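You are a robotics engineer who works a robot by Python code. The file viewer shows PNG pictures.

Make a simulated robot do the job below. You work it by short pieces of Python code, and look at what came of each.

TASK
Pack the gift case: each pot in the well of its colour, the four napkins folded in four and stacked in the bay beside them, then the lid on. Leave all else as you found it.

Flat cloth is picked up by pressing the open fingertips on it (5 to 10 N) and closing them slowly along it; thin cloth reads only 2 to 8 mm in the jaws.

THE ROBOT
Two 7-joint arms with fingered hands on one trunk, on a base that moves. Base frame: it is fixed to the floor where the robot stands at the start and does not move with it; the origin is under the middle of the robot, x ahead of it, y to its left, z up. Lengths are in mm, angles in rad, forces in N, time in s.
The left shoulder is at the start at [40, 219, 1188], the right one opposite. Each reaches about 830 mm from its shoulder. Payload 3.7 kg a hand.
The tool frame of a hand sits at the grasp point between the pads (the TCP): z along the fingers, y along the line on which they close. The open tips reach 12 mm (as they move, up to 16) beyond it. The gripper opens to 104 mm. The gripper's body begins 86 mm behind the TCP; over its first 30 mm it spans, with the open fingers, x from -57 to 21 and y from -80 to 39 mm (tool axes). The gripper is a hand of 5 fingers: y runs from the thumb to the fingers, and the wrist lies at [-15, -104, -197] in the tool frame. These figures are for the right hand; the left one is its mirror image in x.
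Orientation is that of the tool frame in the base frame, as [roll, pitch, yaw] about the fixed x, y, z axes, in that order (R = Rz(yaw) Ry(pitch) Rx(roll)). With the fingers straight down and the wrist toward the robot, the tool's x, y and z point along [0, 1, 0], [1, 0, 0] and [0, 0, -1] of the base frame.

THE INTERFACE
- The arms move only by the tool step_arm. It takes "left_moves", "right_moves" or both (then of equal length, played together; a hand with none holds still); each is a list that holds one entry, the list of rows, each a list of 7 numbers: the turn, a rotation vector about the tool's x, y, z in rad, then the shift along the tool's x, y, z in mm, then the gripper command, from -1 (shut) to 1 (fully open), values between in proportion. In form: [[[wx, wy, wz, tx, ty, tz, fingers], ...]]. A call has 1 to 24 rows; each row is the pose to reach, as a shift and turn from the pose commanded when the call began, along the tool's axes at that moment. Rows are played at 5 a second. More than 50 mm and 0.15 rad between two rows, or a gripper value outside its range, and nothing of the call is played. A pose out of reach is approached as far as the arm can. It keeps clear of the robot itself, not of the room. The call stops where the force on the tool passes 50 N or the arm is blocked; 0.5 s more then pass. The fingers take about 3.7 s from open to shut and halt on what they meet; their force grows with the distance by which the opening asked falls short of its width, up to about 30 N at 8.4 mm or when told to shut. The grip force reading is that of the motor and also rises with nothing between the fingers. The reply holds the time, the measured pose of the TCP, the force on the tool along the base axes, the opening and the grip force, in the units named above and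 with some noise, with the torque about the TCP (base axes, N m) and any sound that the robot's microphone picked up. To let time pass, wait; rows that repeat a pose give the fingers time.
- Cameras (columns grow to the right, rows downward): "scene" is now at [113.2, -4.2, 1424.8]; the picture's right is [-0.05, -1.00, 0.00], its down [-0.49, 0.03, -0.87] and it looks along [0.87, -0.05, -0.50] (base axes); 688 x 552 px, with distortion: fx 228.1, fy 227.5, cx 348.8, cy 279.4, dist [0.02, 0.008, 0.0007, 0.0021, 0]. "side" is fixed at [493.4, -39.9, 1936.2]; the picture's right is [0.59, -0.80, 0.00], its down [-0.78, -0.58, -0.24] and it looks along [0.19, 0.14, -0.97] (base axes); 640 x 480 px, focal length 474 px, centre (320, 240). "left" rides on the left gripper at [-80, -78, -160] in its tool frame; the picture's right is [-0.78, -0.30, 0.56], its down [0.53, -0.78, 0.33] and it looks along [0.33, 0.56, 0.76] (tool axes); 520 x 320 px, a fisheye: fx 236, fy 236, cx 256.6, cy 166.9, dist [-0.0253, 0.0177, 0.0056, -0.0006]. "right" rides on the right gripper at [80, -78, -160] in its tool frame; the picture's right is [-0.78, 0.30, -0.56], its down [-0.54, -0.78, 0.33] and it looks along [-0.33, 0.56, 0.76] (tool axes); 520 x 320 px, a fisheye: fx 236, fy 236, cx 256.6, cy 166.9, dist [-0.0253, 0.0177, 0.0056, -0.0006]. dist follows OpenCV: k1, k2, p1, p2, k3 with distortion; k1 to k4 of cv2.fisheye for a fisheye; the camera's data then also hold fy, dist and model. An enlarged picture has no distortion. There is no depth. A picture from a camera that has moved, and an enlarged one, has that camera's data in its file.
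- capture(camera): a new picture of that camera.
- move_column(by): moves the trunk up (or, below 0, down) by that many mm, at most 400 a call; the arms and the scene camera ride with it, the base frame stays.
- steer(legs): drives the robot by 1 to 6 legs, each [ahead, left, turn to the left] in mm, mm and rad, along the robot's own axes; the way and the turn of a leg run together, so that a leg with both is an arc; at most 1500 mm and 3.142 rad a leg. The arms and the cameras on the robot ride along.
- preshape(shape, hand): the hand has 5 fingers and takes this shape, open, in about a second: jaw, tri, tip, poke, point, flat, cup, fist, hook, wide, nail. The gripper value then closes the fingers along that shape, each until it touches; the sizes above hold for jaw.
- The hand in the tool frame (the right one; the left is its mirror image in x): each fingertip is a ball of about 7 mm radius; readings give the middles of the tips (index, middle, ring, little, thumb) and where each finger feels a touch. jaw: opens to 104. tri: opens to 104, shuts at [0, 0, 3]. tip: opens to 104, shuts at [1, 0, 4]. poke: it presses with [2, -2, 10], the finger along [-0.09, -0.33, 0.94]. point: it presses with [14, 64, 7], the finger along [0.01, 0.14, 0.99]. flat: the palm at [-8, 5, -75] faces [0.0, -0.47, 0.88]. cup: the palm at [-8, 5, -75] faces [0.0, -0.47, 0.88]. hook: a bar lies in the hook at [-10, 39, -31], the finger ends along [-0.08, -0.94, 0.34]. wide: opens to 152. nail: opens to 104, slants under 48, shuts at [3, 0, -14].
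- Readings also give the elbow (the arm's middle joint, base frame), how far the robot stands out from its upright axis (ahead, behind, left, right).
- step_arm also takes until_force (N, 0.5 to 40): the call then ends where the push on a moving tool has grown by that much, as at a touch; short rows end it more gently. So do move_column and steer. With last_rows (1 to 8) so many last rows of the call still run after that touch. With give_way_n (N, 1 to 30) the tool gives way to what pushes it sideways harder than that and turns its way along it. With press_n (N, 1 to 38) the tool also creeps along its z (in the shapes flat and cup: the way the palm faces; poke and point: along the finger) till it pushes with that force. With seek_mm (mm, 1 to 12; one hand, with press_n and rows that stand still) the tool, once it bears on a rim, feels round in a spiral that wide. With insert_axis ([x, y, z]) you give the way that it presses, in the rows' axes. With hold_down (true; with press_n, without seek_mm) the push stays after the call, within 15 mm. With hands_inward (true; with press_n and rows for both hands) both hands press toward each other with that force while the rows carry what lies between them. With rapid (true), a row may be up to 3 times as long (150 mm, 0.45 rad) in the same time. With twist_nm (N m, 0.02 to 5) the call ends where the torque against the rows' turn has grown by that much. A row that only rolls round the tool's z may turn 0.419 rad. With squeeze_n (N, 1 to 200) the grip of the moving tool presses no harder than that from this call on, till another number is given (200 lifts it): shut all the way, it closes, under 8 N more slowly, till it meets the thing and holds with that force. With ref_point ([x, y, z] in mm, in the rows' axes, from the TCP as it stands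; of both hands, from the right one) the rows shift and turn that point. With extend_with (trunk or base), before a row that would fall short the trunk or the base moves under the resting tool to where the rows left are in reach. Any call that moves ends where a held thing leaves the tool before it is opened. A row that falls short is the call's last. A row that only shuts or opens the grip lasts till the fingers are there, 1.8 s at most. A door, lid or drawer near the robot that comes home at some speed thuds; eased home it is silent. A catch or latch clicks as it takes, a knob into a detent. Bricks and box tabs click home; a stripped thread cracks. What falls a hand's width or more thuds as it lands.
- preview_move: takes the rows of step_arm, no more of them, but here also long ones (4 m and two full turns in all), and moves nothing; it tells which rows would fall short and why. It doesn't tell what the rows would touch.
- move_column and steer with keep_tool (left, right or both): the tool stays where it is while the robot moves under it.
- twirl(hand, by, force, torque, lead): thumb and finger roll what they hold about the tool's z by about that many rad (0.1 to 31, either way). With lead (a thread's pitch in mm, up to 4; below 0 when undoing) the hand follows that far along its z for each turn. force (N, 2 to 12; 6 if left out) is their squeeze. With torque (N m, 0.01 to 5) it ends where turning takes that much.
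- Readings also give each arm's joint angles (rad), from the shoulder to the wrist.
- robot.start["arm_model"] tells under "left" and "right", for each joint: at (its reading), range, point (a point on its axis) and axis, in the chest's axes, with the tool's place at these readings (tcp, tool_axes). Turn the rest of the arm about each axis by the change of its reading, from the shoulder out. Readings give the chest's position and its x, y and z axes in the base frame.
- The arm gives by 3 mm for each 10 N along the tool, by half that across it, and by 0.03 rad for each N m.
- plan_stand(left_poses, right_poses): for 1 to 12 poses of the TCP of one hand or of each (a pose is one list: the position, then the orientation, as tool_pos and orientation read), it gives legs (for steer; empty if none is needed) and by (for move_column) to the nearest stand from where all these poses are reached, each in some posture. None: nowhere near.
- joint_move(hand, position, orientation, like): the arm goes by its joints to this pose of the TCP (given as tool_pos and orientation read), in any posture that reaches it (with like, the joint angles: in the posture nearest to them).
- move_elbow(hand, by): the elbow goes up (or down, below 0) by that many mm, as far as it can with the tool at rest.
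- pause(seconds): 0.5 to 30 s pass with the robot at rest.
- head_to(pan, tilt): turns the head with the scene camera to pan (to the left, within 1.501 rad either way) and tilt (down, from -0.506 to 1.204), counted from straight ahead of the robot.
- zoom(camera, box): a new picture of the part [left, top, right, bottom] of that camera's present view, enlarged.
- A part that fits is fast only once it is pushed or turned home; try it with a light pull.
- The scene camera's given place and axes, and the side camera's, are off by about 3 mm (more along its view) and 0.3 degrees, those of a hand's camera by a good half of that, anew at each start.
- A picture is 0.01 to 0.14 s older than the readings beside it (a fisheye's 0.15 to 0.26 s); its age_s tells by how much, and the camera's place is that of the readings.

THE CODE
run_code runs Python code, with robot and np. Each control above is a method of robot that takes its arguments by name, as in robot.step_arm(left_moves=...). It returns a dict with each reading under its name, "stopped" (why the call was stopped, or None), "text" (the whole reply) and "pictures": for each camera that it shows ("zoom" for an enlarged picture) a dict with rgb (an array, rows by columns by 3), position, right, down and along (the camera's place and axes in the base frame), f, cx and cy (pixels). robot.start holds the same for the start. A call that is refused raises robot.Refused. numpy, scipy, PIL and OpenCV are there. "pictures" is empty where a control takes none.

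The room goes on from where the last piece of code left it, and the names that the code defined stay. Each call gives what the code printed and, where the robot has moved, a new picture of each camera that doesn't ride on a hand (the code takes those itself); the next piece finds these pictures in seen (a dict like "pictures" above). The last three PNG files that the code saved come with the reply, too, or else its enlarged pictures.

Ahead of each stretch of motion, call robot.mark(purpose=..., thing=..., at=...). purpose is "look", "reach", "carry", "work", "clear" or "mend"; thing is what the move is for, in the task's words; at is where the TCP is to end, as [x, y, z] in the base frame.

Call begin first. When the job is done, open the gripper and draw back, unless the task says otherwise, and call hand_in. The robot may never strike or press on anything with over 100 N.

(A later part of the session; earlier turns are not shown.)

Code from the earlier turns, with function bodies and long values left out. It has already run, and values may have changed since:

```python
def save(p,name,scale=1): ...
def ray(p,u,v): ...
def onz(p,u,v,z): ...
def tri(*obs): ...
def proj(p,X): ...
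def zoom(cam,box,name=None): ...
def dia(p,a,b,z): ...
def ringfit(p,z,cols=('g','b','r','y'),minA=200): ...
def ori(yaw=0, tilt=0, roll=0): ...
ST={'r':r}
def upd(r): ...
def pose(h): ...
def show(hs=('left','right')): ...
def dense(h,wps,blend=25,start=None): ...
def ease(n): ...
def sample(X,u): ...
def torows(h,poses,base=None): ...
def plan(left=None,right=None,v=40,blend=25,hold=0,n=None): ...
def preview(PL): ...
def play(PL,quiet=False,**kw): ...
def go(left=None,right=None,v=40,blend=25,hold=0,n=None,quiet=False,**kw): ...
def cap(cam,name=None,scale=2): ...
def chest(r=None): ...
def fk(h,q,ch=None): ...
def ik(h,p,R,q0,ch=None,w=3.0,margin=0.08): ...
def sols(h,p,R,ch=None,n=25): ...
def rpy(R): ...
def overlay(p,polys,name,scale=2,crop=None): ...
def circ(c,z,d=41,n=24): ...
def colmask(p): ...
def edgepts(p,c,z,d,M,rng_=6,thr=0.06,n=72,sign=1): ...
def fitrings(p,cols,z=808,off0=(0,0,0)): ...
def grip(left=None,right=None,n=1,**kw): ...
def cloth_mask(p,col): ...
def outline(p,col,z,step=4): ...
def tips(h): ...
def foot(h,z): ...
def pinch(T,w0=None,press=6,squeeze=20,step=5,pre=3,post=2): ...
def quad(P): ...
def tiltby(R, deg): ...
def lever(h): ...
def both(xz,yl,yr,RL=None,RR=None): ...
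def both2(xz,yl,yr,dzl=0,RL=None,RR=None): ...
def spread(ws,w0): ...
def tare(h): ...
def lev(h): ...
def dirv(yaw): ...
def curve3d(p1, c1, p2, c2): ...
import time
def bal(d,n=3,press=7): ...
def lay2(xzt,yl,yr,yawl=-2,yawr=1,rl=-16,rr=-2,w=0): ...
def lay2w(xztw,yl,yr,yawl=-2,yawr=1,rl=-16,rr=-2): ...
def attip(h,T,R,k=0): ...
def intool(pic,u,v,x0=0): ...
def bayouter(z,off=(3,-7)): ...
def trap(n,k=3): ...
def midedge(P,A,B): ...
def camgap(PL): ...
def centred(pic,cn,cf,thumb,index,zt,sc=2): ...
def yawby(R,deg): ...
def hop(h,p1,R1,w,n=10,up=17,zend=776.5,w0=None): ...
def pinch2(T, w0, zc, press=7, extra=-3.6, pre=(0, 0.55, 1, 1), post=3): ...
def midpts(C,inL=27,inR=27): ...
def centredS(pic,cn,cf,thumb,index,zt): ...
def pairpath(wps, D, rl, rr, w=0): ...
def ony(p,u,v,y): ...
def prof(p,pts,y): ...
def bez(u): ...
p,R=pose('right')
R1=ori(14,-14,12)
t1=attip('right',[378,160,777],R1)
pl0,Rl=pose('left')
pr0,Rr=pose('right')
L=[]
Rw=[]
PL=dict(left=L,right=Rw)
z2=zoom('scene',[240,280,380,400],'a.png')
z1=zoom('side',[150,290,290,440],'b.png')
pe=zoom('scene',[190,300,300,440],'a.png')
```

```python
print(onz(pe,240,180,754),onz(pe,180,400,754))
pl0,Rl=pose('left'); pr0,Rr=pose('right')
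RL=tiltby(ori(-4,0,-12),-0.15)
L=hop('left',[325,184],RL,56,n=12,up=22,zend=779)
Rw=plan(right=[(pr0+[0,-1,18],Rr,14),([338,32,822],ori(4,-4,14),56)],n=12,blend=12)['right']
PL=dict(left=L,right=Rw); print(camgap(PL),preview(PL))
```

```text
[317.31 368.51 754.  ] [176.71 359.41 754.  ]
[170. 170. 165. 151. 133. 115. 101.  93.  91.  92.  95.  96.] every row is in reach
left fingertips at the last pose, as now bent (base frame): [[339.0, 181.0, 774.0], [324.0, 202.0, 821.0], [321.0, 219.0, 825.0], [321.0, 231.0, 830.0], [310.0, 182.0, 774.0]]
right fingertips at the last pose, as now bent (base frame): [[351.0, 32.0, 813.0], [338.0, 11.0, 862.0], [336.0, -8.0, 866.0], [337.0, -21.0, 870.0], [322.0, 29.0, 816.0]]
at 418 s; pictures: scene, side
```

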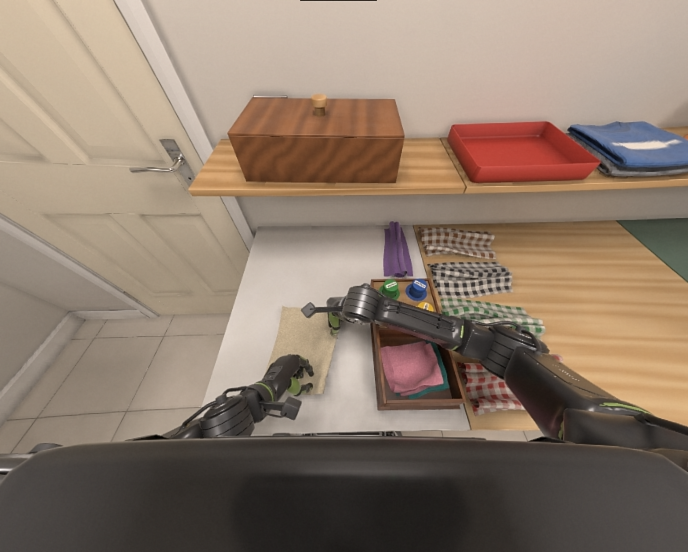

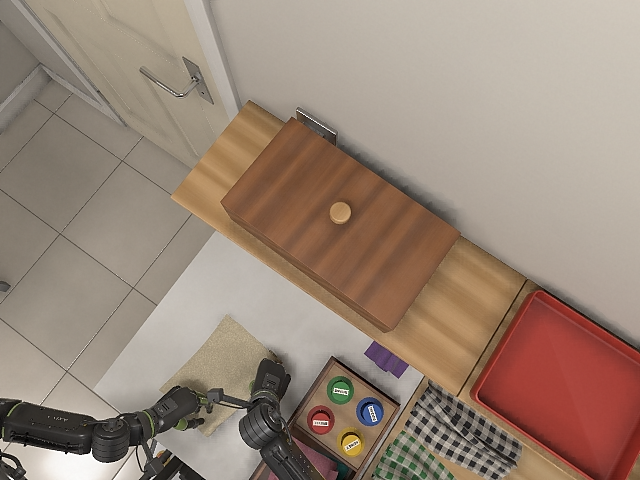

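```python
PL['left'][1]=(PL['left'][1][0],PL['left'][1][1],14)
robot.mark(purpose='mend',thing='beige napkin',at=[325,184,776])
r=play(PL); tare('left')
p,R=pose('left')
rows=[(np.r_[p[:2],z],R,56) for z in (771.5,768.8,768.3)]+[(np.r_[p[0],p[1]+120*u,768.3],R,56) for u in trap(17)]
robot.mark(purpose='work',thing='beige napkin',at=[325,304,770])
r=play({'left':rows},press_n=5.5); print(lev('left'))
time.sleep(.3)
z2=zoom('scene',[225,280,365,400],'a.png'); z1=zoom('side',[120,270,270,430],'b.png'); pr=cap('right','c.png')
```

```text
t 420.6 stopped None {}
  left [324.7 183.8 777.3] yaw -4.0 z-axis [-0.019, -0.206, -0.978] F [-0.1, -0.2, 0.1] w 55.1 gf 0.0 elb [60.1, 483.9, 1014.0] {}
  right [337.5  29.7 818.6] yaw 3.9 z-axis [-0.092, 0.226, -0.97] F [-0.8, 0.6, -0.5] w 55.7 gf 0.0 elb [212.8, -319.0, 942.0] {}
  >> ["left joints allow a turn about the tool's z of: [0.698, -1.396]", "right joints allow a turn about the tool's z of: [0.524, -1.222]"]
t 425.0 stopped None {}
  left [326.3 301.4 771. ] yaw -4.2 z-axis [-0.012, -0.211, -0.977] F [-0.6, -2.9, 10.5] w 32.8 gf 1.0 elb [47.1, 529.9, 1124.1] {'left_touch': [[4.9, 21.8, 11.8], None, None, None, [2.5, -23.4, 11.1]]}
  >> ["left joints allow a turn about the tool's z of: [0.175, -2.269]"]
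(9.6, 2.8)
at 425 s; pictures: scene, side, a.png, b.png, c.png
```

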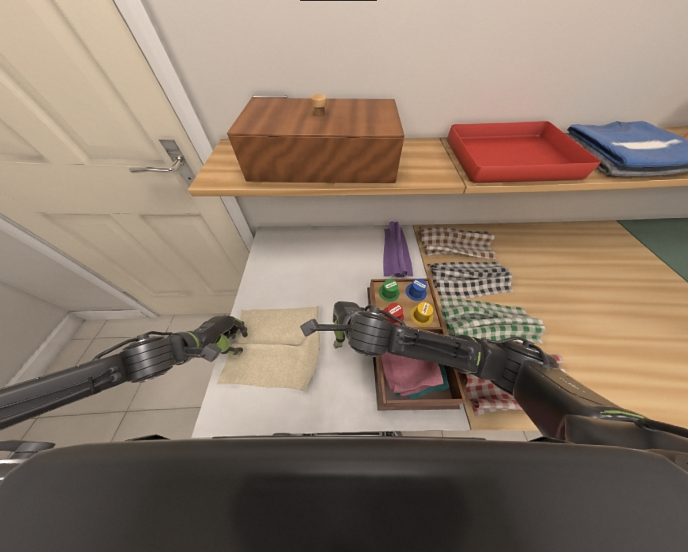

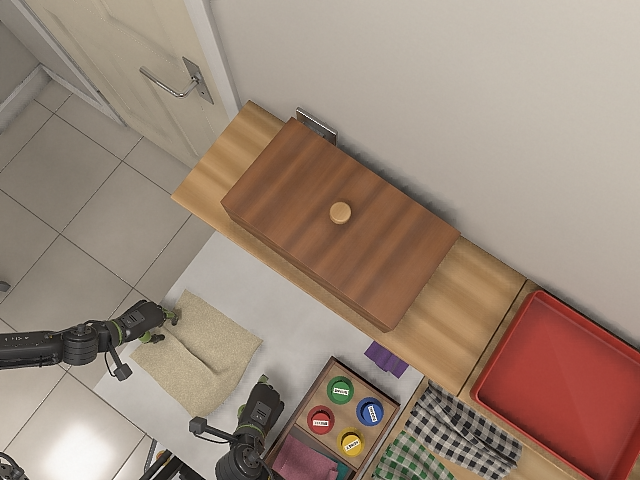

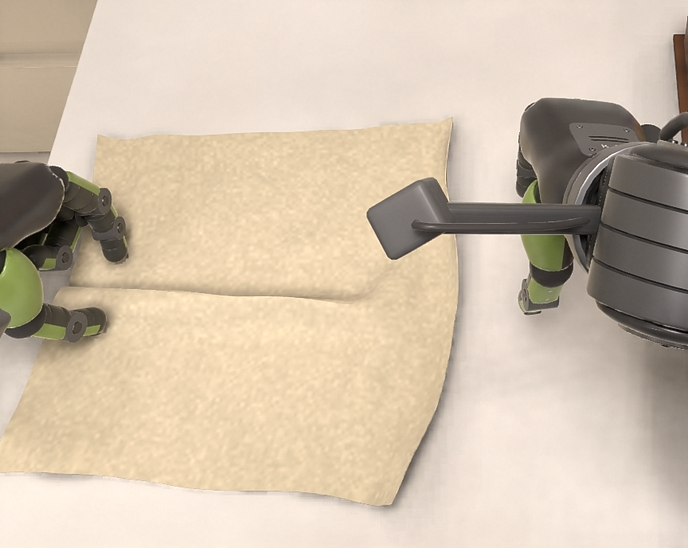

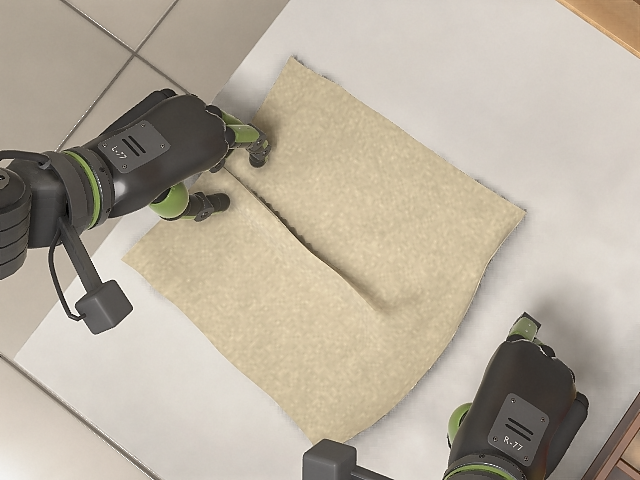

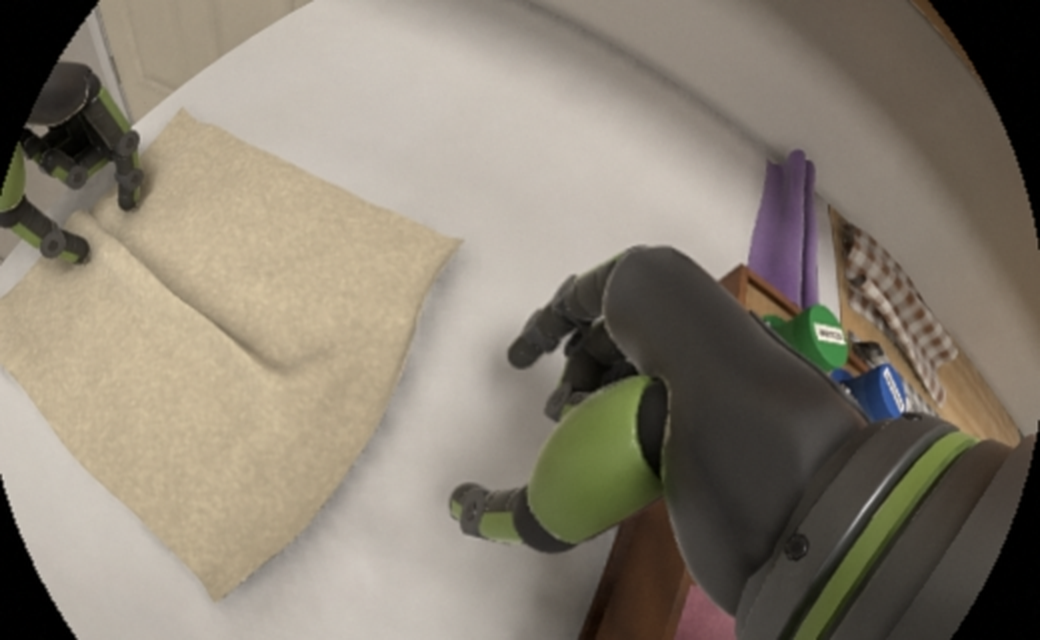

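```python
z3=zoom('scene',[285,355,325,397],'a.png'); z4=zoom('right',[70,240,170,310],'b.png'); z5=zoom('scene',[210,370,250,395],'c.png')
for n,(u,v) in dict(fl=(98,135),fr=(452,118),nr=(392,505),r1=(459,290),r2=(440,400),rid0=(70,288),rid1=(340,298)).items(): print('scene',n,onz(z2,u,v,757).round(1))
for n,(u,v) in dict(fl=(292,57),fr=(526,212),nl=(122,259)).items(): print('side',n,onz(z1,u,v,757).round(1))
print(tips('left')[[0,4]])
```

```text
scene fl [430.8 335.4 757. ]
scene fr [444.4  95.8 757. ]
scene nr [201.6 109.9 757. ]
scene r1 [323.3  82.  757. ]
scene r2 [257.5  88.1 757. ]
scene rid0 [324.1 323.3 757. ]
scene rid1 [318.1 155.  757. ]
side fl [425.2 327.2 757. ]
side fr [441.4  92.3 757. ]
side nl [218.8 331.4 757. ]
[[347.82 299.36 768.1 ]
 [304.11 300.89 769.03]]
at 425 s; pictures: a.png, b.png, c.png
```

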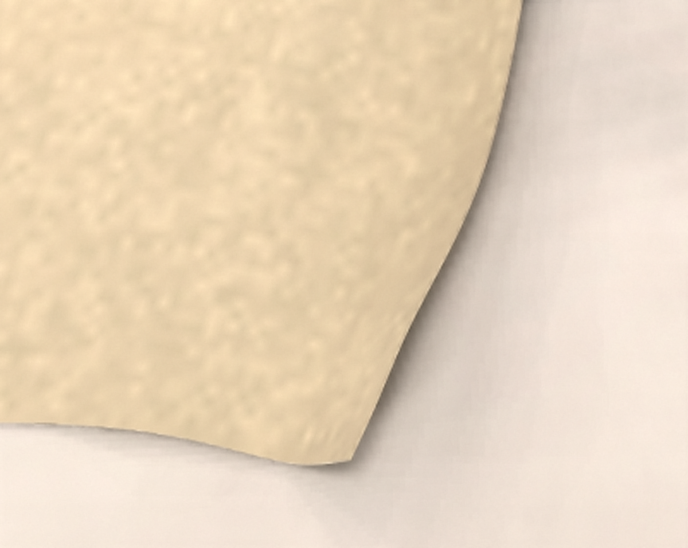

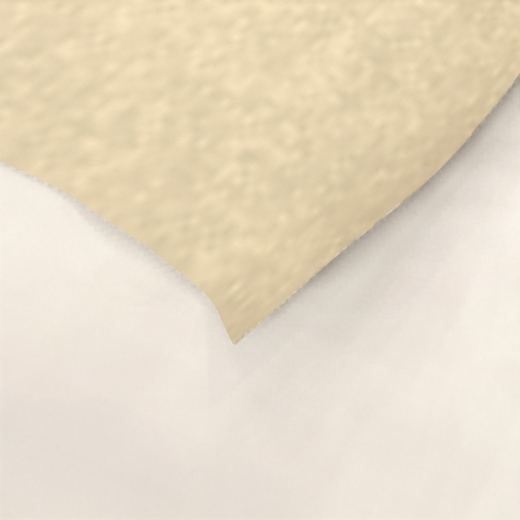

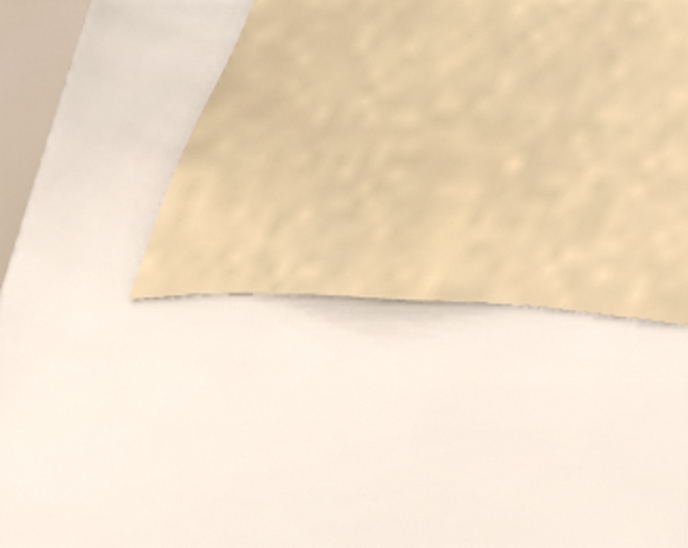

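```python
RR=tiltby(ori(0,0,7),0.3)
PL=plan(right=[([327,92,800],RR,56),([325.5,103,786],RR,56),([325.5,103,775.5],RR,56)],v=22,blend=12)
print(len(PL['right']),preview(PL)[:30])
robot.mark(purpose='reach',thing='beige napkin',at=[325.5,103,768])
r=play(PL); tare('right')
p,R=pose('right')
rows=[(np.r_[p[:2],z],R,56) for z in (771.5,768.8,768,768,768)]
r=play({'right':rows},press_n=7); print(lev('right'),lev('left'))
time.sleep(.3)
z2=zoom('scene',[215,290,345,400],'a.png'); pr=cap('right','c.png')
```

```text
6 every row is in reach
right fi
t 426.7 stopped None {}
  right [325.9 103.2 775.4] yaw -0.0 z-axis [0.01, 0.126, -0.992] F [-1.1, 0.6, -0.1] w 55.7 gf 0.0 elb [212.9, -228.0, 923.2] {}
  >> ["right joints allow a turn about the tool's z of: [0.524, -1.571]"]
t 428.2 stopped None {}
  right [326.7 104.2 771.4] yaw 0.1 z-axis [0.005, 0.131, -0.991] F [-0.6, -0.3, 7.7] w 57.4 gf 0.1 elb [212.0, -228.2, 921.9] {'right_touch': [None, None, None, None, [-6.1, -38.5, 12.4]]}
  >> ["right joints allow a turn about the tool's z of: [0.524, -1.571]"]
(9.4, -34.9) (9.6, 0.6)
at 428 s; pictures: scene, side, a.png, c.png
```

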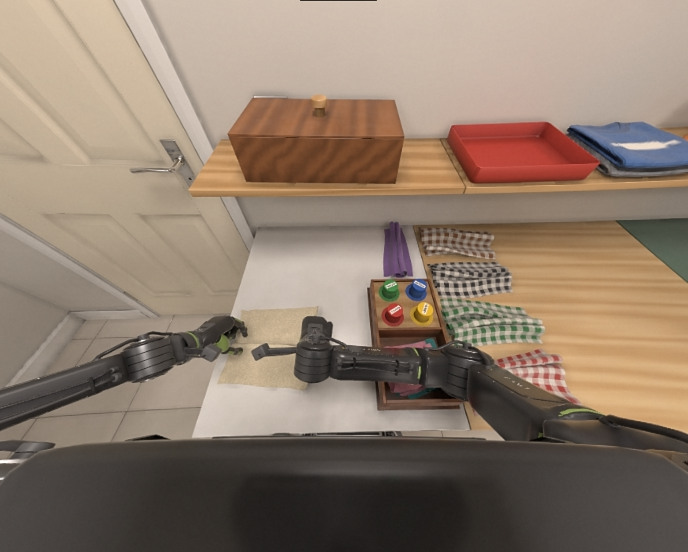

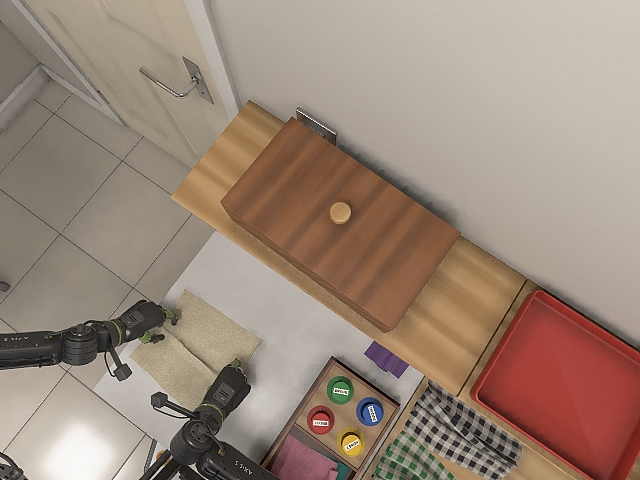

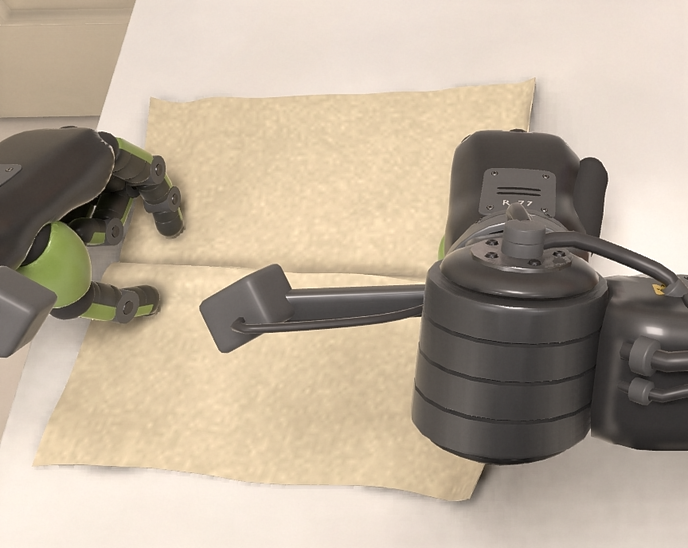

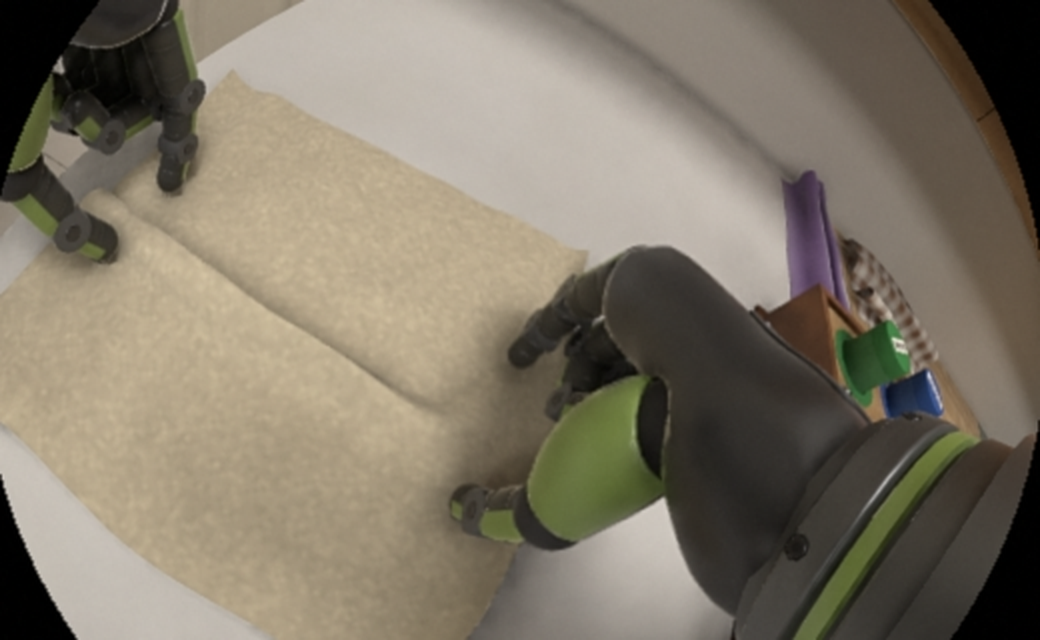

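```python
robot.mark(purpose='work',thing='beige napkin',at=[326,104,770])
bal({'right':-0.9},n=3,press=8)
print(lev('left'))
```

```text
t 429.2 stopped None {}
  right [327.  104.9 771.1] yaw 0.1 z-axis [-0.001, 0.131, -0.991] F [-0.2, 0.4, 8.3] w 56.5 gf 0.1 elb [212.3, -227.0, 922.0] {'right_touch': [None, None, None, None, [-4.7, -39.0, 12.7]]}
  >> ["right joints allow a turn about the tool's z of: [0.524, -1.571]"]
{'right': (7.2, 15.9)}
(9.3, 1.2)
at 429 s; pictures: scene, side
```

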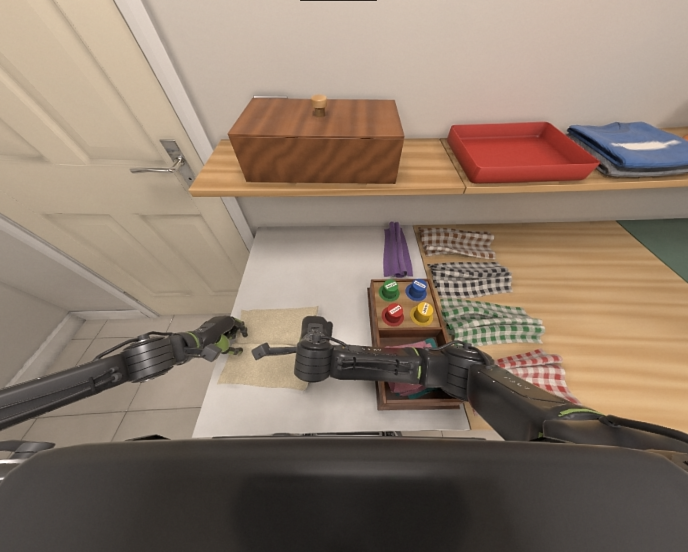

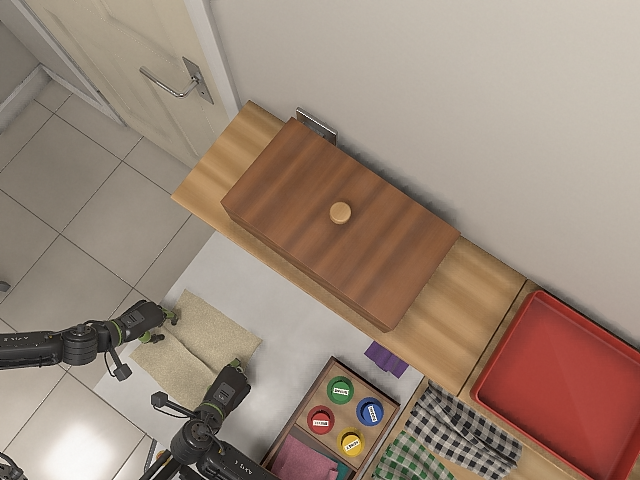

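```python
PL={'left':[(pose('left')[0],pose('left')[1],0)]*10,'right':[(pose('right')[0],tiltby(pose('right')[1],0.25),0)]*10}
PL['left'][0]=(PL['left'][0][0],PL['left'][0][1],0); 
r=play(PL,press_n=8,squeeze_n=18); print(lev('left'),lev('right'))
time.sleep(.3)
z2=zoom('scene',[215,290,345,400],'a.png'); pr=zoom('right',[170,130,330,290],'b.png'); pl_=zoom('left',[190,130,350,290],'c.png')
```

```text
t 431.7 stopped None {}
  left [325.1 302.8 769.5] yaw -4.1 z-axis [-0.012, -0.207, -0.978] F [0.5, 0.6, 6.7] w 10.7 gf 17.7 elb [45.9, 530.0, 1124.1] {}
  right [325.4 104.8 771.7] yaw 0.2 z-axis [-0.006, 0.129, -0.992] F [-3.5, 0.1, 10.8] w 34.8 gf 0.1 elb [210.9, -227.2, 922.2] {'right_touch': [None, None, None, None, [-5.5, -16.9, 11.6]]}
  >> ["left joints allow a turn about the tool's z of: [0.175, -2.269]", "right joints allow a turn about the tool's z of: [0.524, -1.571]"]
(7.3, 2.2) (8.6, -23.6)
at 433 s; pictures: scene, side, a.png, b.png, c.png
```

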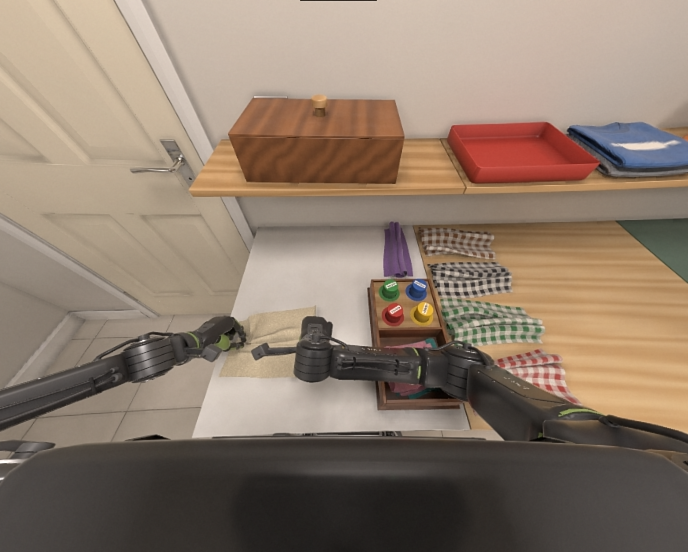

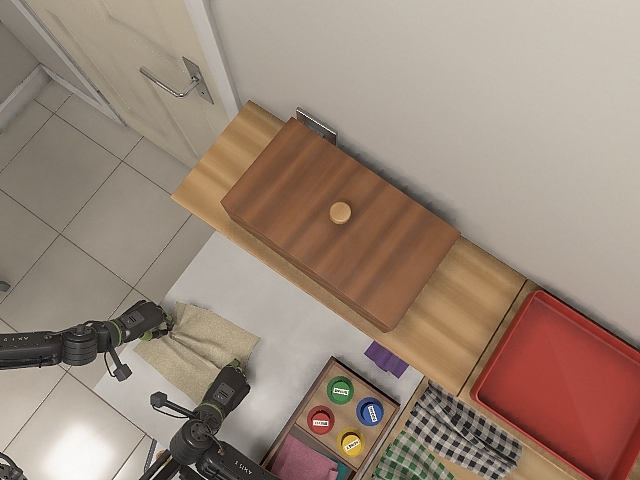

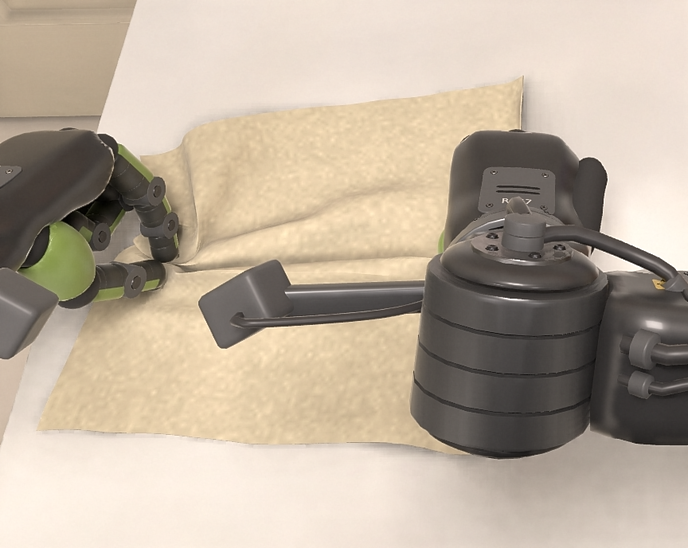

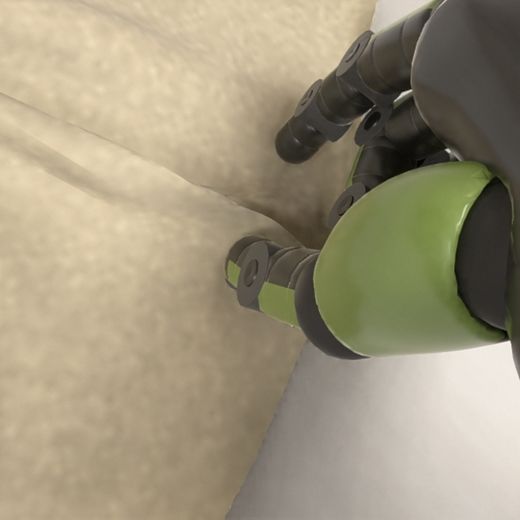

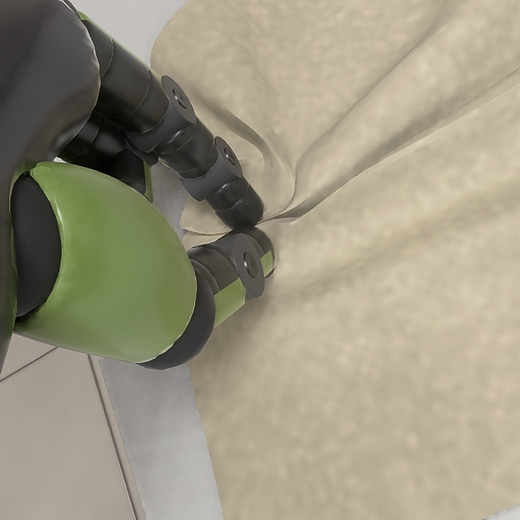

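```python
print(ST['r']['text'])
print(tips('right')[[0,4]],tips('left')[[0,4]])
pr=zoom('right',[215,150,305,240],'b.png'); pl_=cap('left','c.png')
```

```text
time_s: 431.7
left_tool_pos: [325.1, 302.8, 769.5]
left_orientation: [3.138, 0.209, 1.498]
left_ft_force: [0.5, 0.6, 6.7]
left_mean force: [-0.37, 0.32, 7.42]
left_wrist_torque: [0.02, -0.03, 0.03]
left_width: 10.7
left_grasp_force: 17.7
left_shape: tip
left_fingertips: [[-2.1, 7.0, 1.4], [8.5, -2.8, -58.1], [24.8, -4.1, -66.2], [37.3, -6.4, -70.4], [0.1, -7.2, 0.5]]
left_joint angles: [-0.141, 1.405, -0.682, 2.14, 0.251, -0.49, 1.309]
left_elbow: [45.9, 530.0, 1124.1]
right_tool_pos: [325.4, 104.8, 771.7]
right_orientation: [-3.136, -0.129, 1.574]
right_ft_force: [-3.5, 0.1, 10.8]
right_mean force: [-1.6, 0.03, 8.51]
right_wrist_torque: [-0.1, 0.05, -0.06]
right_width: 34.8
right_grasp_force: 0.1
right_shape: tip
right_fingertips: [[0.2, 36.4, 4.3], [-8.1, -3.7, -46.2], [-25.8, -7.0, -54.3], [-37.4, -8.0, -61.7], [-0.5, -14.4, 3.5]]
right_touch: [-, -, -, -, [-5.5, -16.9, 11.6]]
right_joint angles: [0.562, 0.087, -1.456, 1.833, -0.058, -1.63, 1.52]
right_elbow: [210.9, -227.2, 922.2]
left joints allow a turn about the tool's z of: [0.175, -2.269]
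right joints allow a turn about the tool's z of: [0.524, -1.571]
trunk travel left (down, up): [-426.0, 45.0]
robot x, y, heading: [-1.4, -1.4, 0.001]
stands out: [380.0, 330.0, 600.0, 280.0]
chest position: [-0.9, 1.6, 1189.4]
chest axes: [[1.0, -0.0001, 0.0008], [0.0001, 1.0, -0.0013], [-0.0008, 0.0013, 1.0]]
head pan, tilt: [0.002, 0.948]
[[361.77 105.69 767.26]
 [310.98 104.7  768.24]] [[331.92 299.96 768.59]
 [317.92 303.31 768.96]]
at 433 s; pictures: b.png, c.png
```

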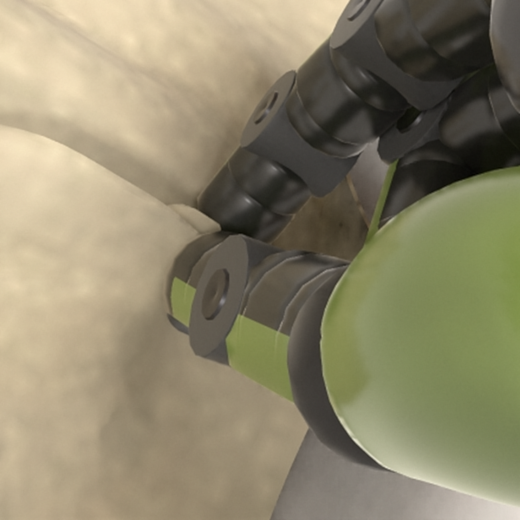

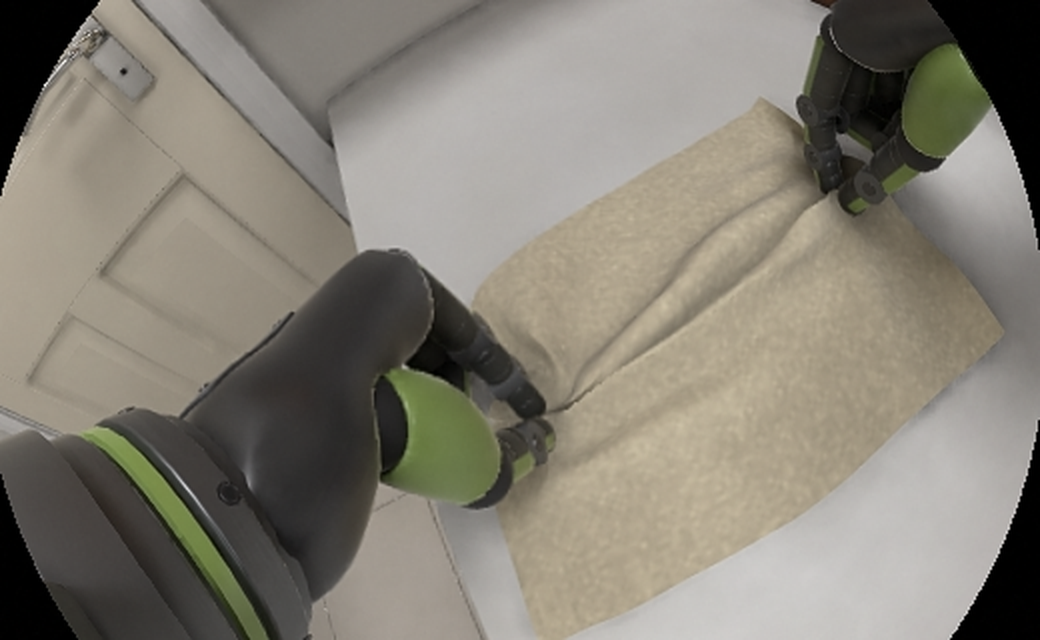

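```python
pl0,Rl=pose('left'); pr0,Rr=pose('right'); D=np.linalg.norm((pl0-pr0)[:2]); c=(pl0+pr0)/2
print(D,c)
wp=pairpath([(c[0]+1,c[1],805,0,0),(c[0]+10,c[1]-6,852,0,0),(368,178,895,0,0),(445,140,906,0,0)],D-1,-12,7)
PL=plan(**wp,v=17,blend=25); print(len(PL['left']),camgap(PL).min(),preview(PL)[:200])
```

```text
198.00022727259682 [325.25 203.8  770.6 ]
16 92.0 every row is in reach
left fingertips at the last pose, as now bent (base frame): [[453.0, 237.0, 899.0], [444.0, 258.0, 956.0], [442.0, 277.0, 961.0], [441.0, 289.0, 962.0], [439.0, 238.0, 899.0]]
ri
at 433 s; pictures: scene, side
```

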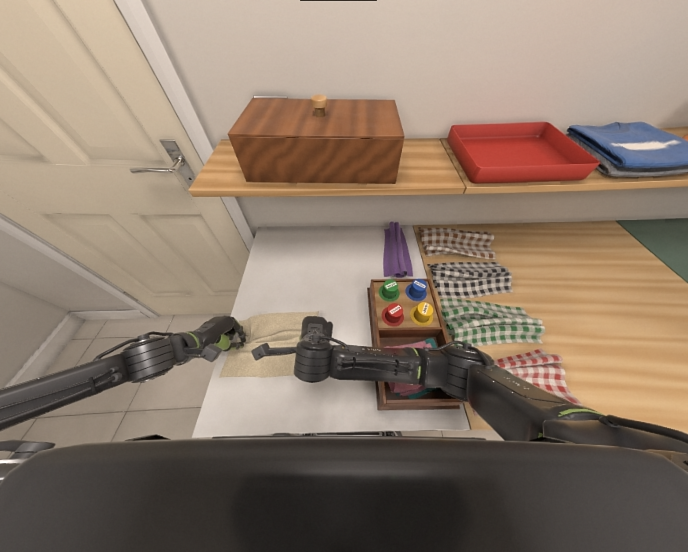

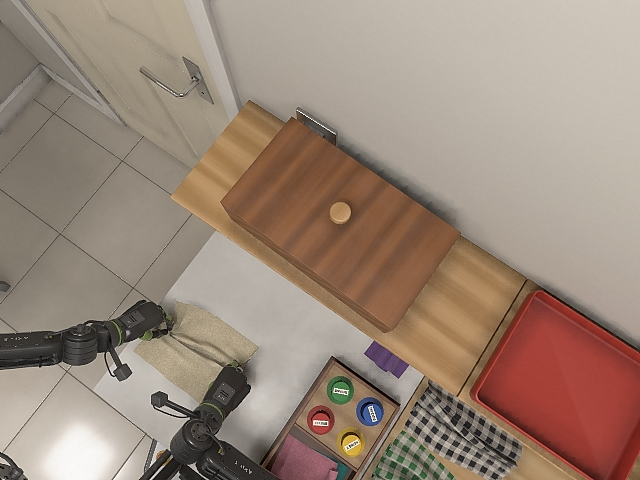

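```python
robot.mark(purpose='work',thing='beige napkin',at=[445,140,903])
r=play(PL,squeeze_n=18)
time.sleep(.3)
z2=zoom('scene',[230,250,380,370],'a.png'); pr=cap('right','b.png'); pl_=cap('left','c.png')
```

```text
t 437.4 stopped None {}
  left [445.8 238.6 901.2] yaw 0.0 z-axis [-0.008, -0.207, -0.978] F [-0.3, -0.2, 0.0] w 4.3 gf 8.8 elb [127.0, 486.9, 1042.0] {}
  right [445.   40.4 901.7] yaw -0.4 z-axis [0.002, 0.119, -0.993] F [-0.8, 0.7, -0.2] w 8.7 gf 7.8 elb [272.8, -258.9, 977.2] {}
  >> ["left joints allow a turn about the tool's z of: [3.665, -2.094]", "right joints allow a turn about the tool's z of: [0.349, -4.014]"]
at 438 s; pictures: scene, side, a.png, b.png, c.png
```

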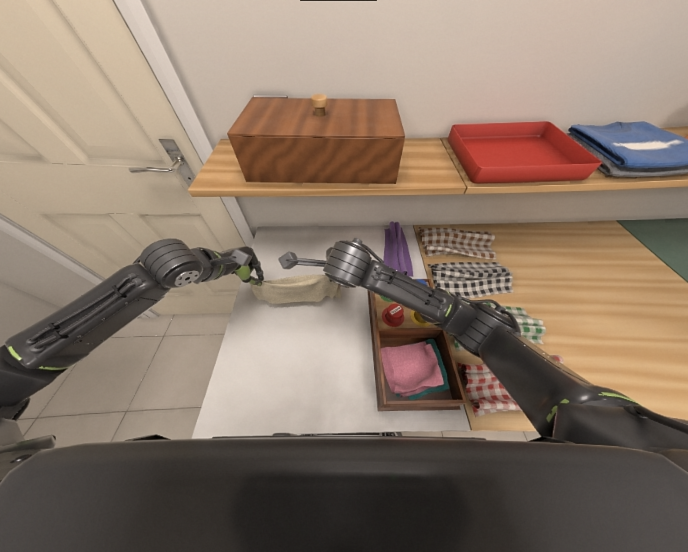

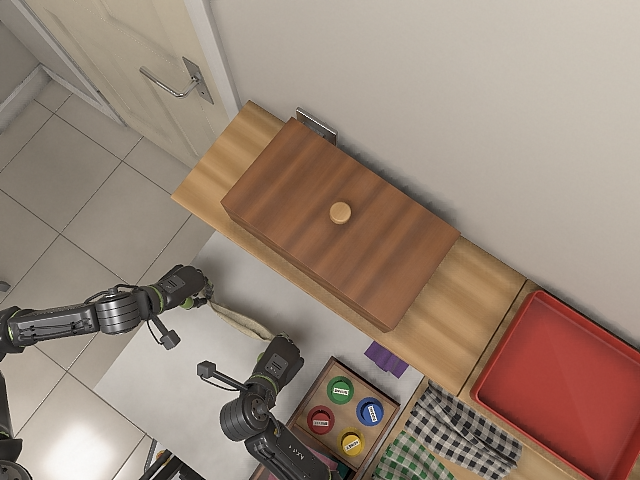

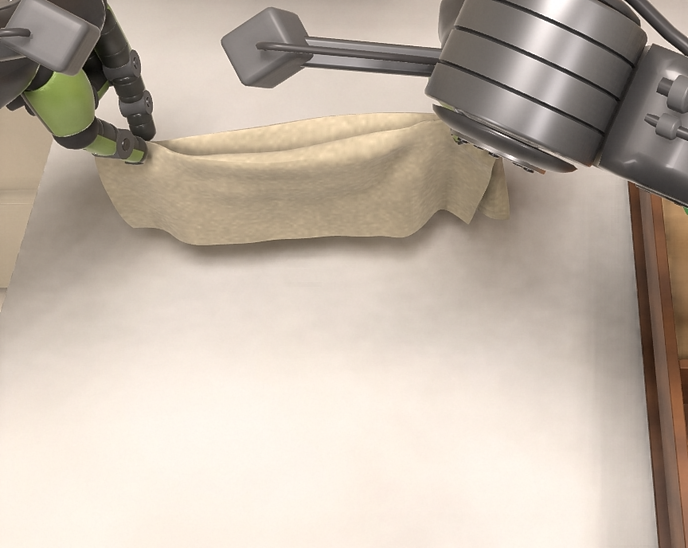

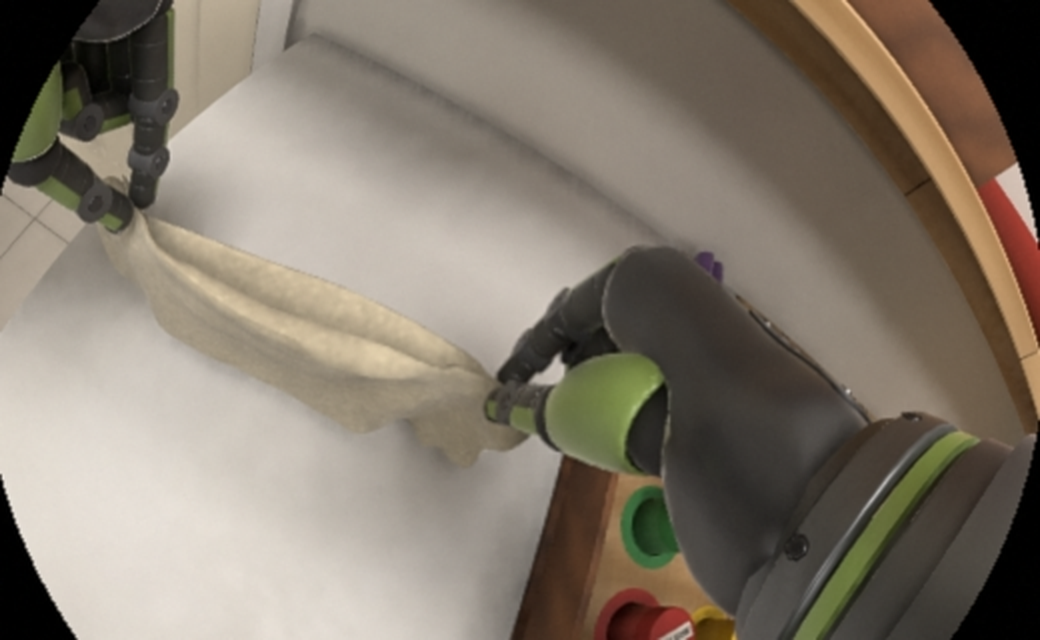

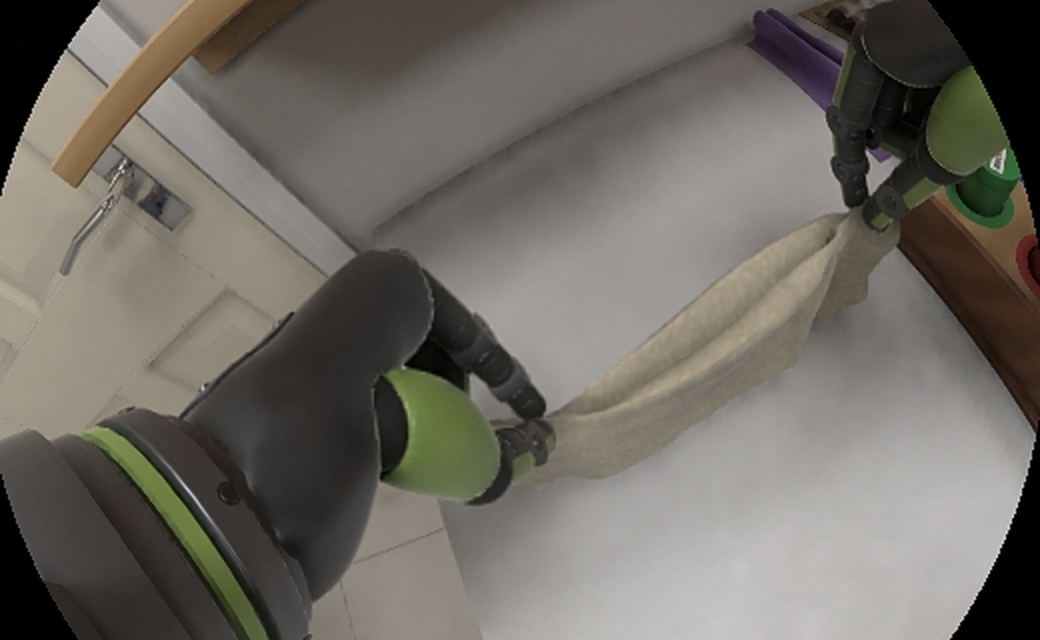

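```python
def onx(p,u,v,x):
    o=np.array(p['position'],float); d=ray(p,u,v)
    d=d[1] if isinstance(d,tuple) else d
    return o+d*(x-o[0])/d[0]
for n,(u,v) in dict(nl=(133,227),n1=(195,245),n2=(300,238),n3=(403,237),nr=(468,224),fr=(509,217),rid_n=(270,157),rid_f=(300,122),val=(300,145)).items(): print(n,[onx(z2,u,v,x).round(0).tolist() for x in (425,440,455)])
zs=zoom('side',[190,270,300,380],'a.png'); zr=zoom('right',[30,70,290,250],'b.png'); zl=zoom('left',[240,80,470,260],'c.png')
```

```text
nl [[425.0, 257.0, 829.0], [440.0, 269.0, 804.0], [455.0, 280.0, 778.0]]
n1 [[425.0, 225.0, 807.0], [440.0, 235.0, 780.0], [455.0, 245.0, 754.0]]
n2 [[425.0, 156.0, 816.0], [440.0, 163.0, 790.0], [455.0, 170.0, 764.0]]
n3 [[425.0, 90.0, 818.0], [440.0, 94.0, 792.0], [455.0, 98.0, 765.0]]
nr [[425.0, 49.0, 834.0], [440.0, 51.0, 808.0], [455.0, 53.0, 783.0]]
fr [[425.0, 23.0, 842.0], [440.0, 24.0, 817.0], [455.0, 25.0, 792.0]]
rid_n [[425.0, 155.0, 907.0], [440.0, 162.0, 885.0], [455.0, 169.0, 863.0]]
rid_f [[425.0, 132.0, 940.0], [440.0, 138.0, 920.0], [455.0, 144.0, 899.0]]
val [[425.0, 136.0, 919.0], [440.0, 143.0, 897.0], [455.0, 149.0, 876.0]]
at 438 s; pictures: a.png, b.png, c.png
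```

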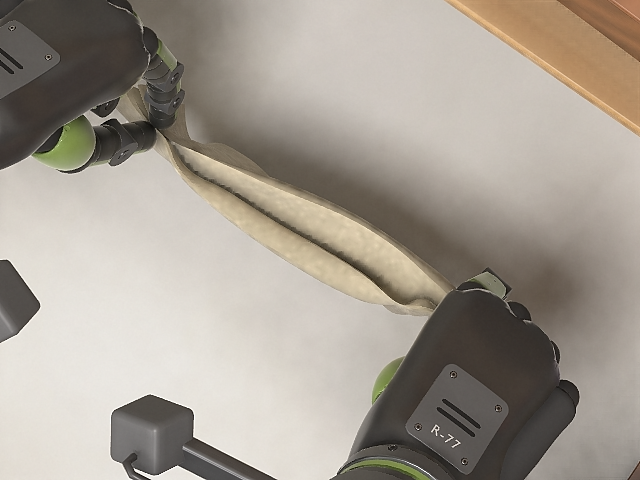

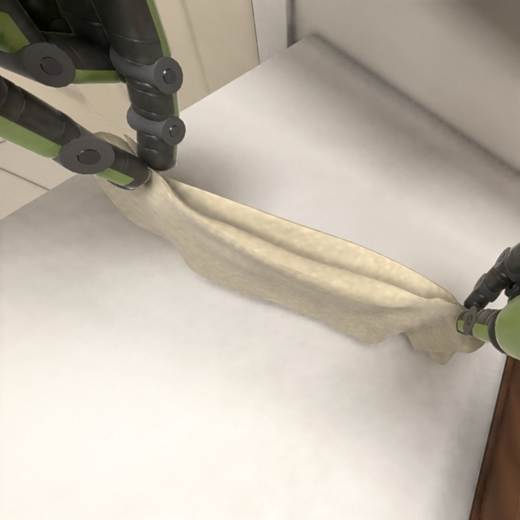

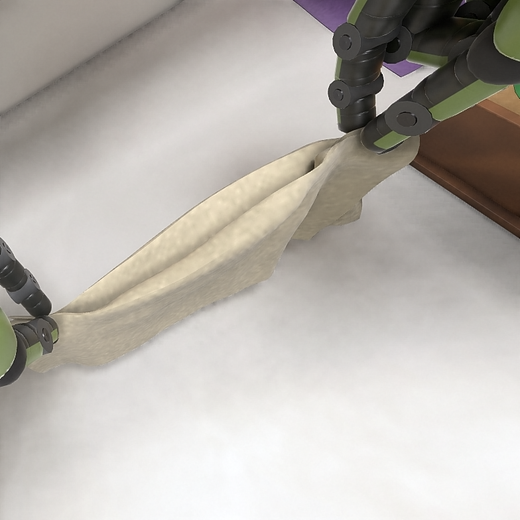

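```python
pl0,Rl=pose('left'); pr0,Rr=pose('right'); D0=np.linalg.norm((pl0-pr0)[:2]); print(D0)
wp=pairpath([(440,138.5,897,0,0)],D0+5,-12,7)
PL=plan(**wp,n=4)
r=play(PL,squeeze_n=18)
time.sleep(.3)
zs=zoom('side',[190,270,300,380],'a.png'); z2=zoom('scene',[230,250,380,370],'b.png'); zl=zoom('left',[240,80,470,260],'c.png')
```

```text
198.2016145242011
t 439.0 stopped None {}
  left [440.7 239.3 896.8] yaw 0.0 z-axis [-0.001, -0.208, -0.978] F [-0.3, -0.4, 0.0] w 4.3 gf 8.2 elb [121.0, 490.0, 1043.9] {}
  right [440.1  36.4 896.9] yaw 0.1 z-axis [-0.001, 0.117, -0.993] F [-1.0, 0.7, 0.1] w 8.7 gf 8.0 elb [269.1, -264.1, 974.0] {}
  >> ["left joints allow a turn about the tool's z of: [3.665, -2.094]", "right joints allow a turn about the tool's z of: [0.349, -4.189]"]
at 440 s; pictures: scene, side, a.png, b.png, c.png
```

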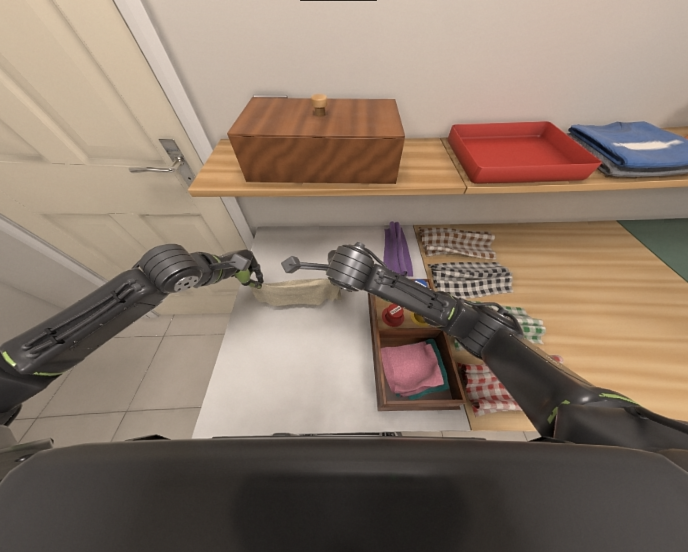

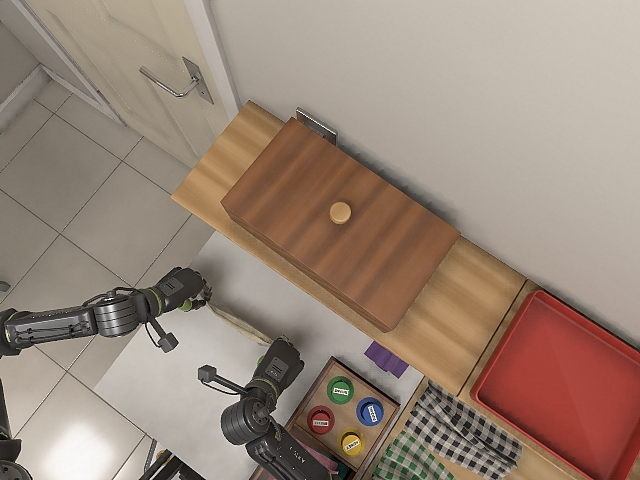

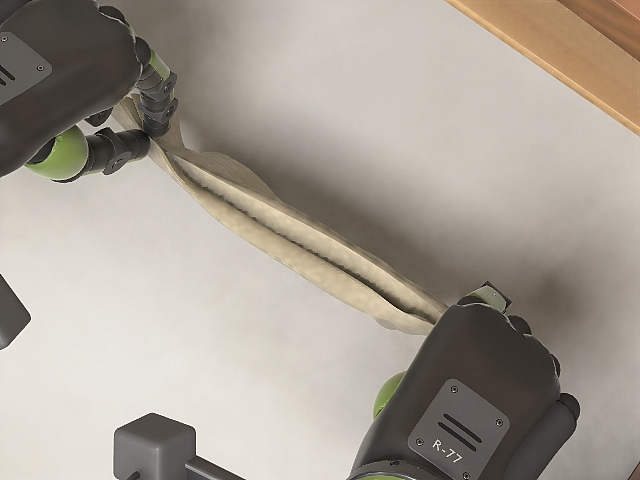

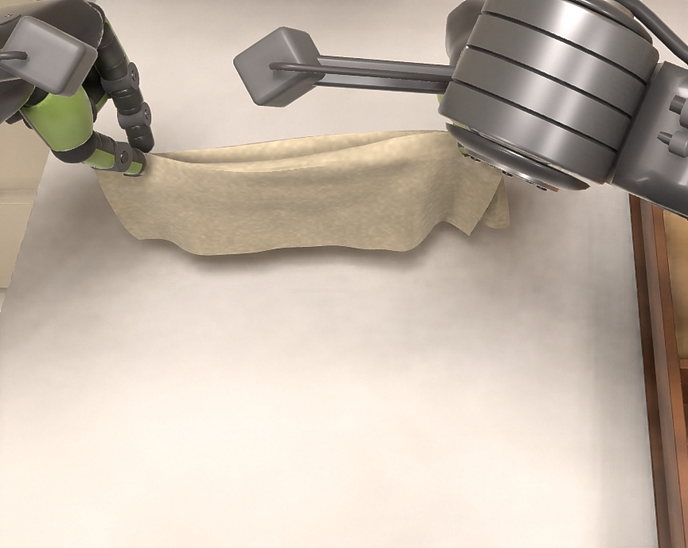

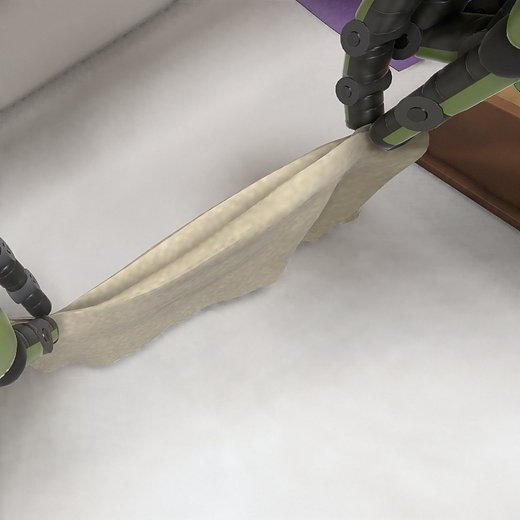

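```python
pl0,Rl=pose('left'); pr0,Rr=pose('right'); D1=np.linalg.norm((pl0-pr0)[:2]); print(D1)
wp=pairpath([(435,137.5,892,0,0)],D1+5,-12,7)
PL=plan(**wp,n=4)
r=play(PL,squeeze_n=18)
time.sleep(.3)
zs=zoom('side',[190,270,300,380],'a.png'); z2=zoom('scene',[230,250,380,370],'b.png'); zl=zoom('left',[240,80,470,260],'c.png')
```

```text
202.90088713458107
t 440.7 stopped None {}
  left [434.8 242.1 892.5] yaw 0.0 z-axis [-0.001, -0.207, -0.978] F [-0.2, -0.4, -0.1] w 4.3 gf 8.3 elb [114.0, 493.0, 1045.9] {}
  right [434.7  34.3 891.7] yaw 0.1 z-axis [-0.001, 0.124, -0.992] F [-0.9, 0.6, -0.5] w 8.7 gf 8.2 elb [264.1, -268.0, 970.1] {}
  >> ["left joints allow a turn about the tool's z of: [3.665, -2.094]", "right joints allow a turn about the tool's z of: [0.349, -4.189]"]
at 442 s; pictures: scene, side, a.png, b.png, c.png
```

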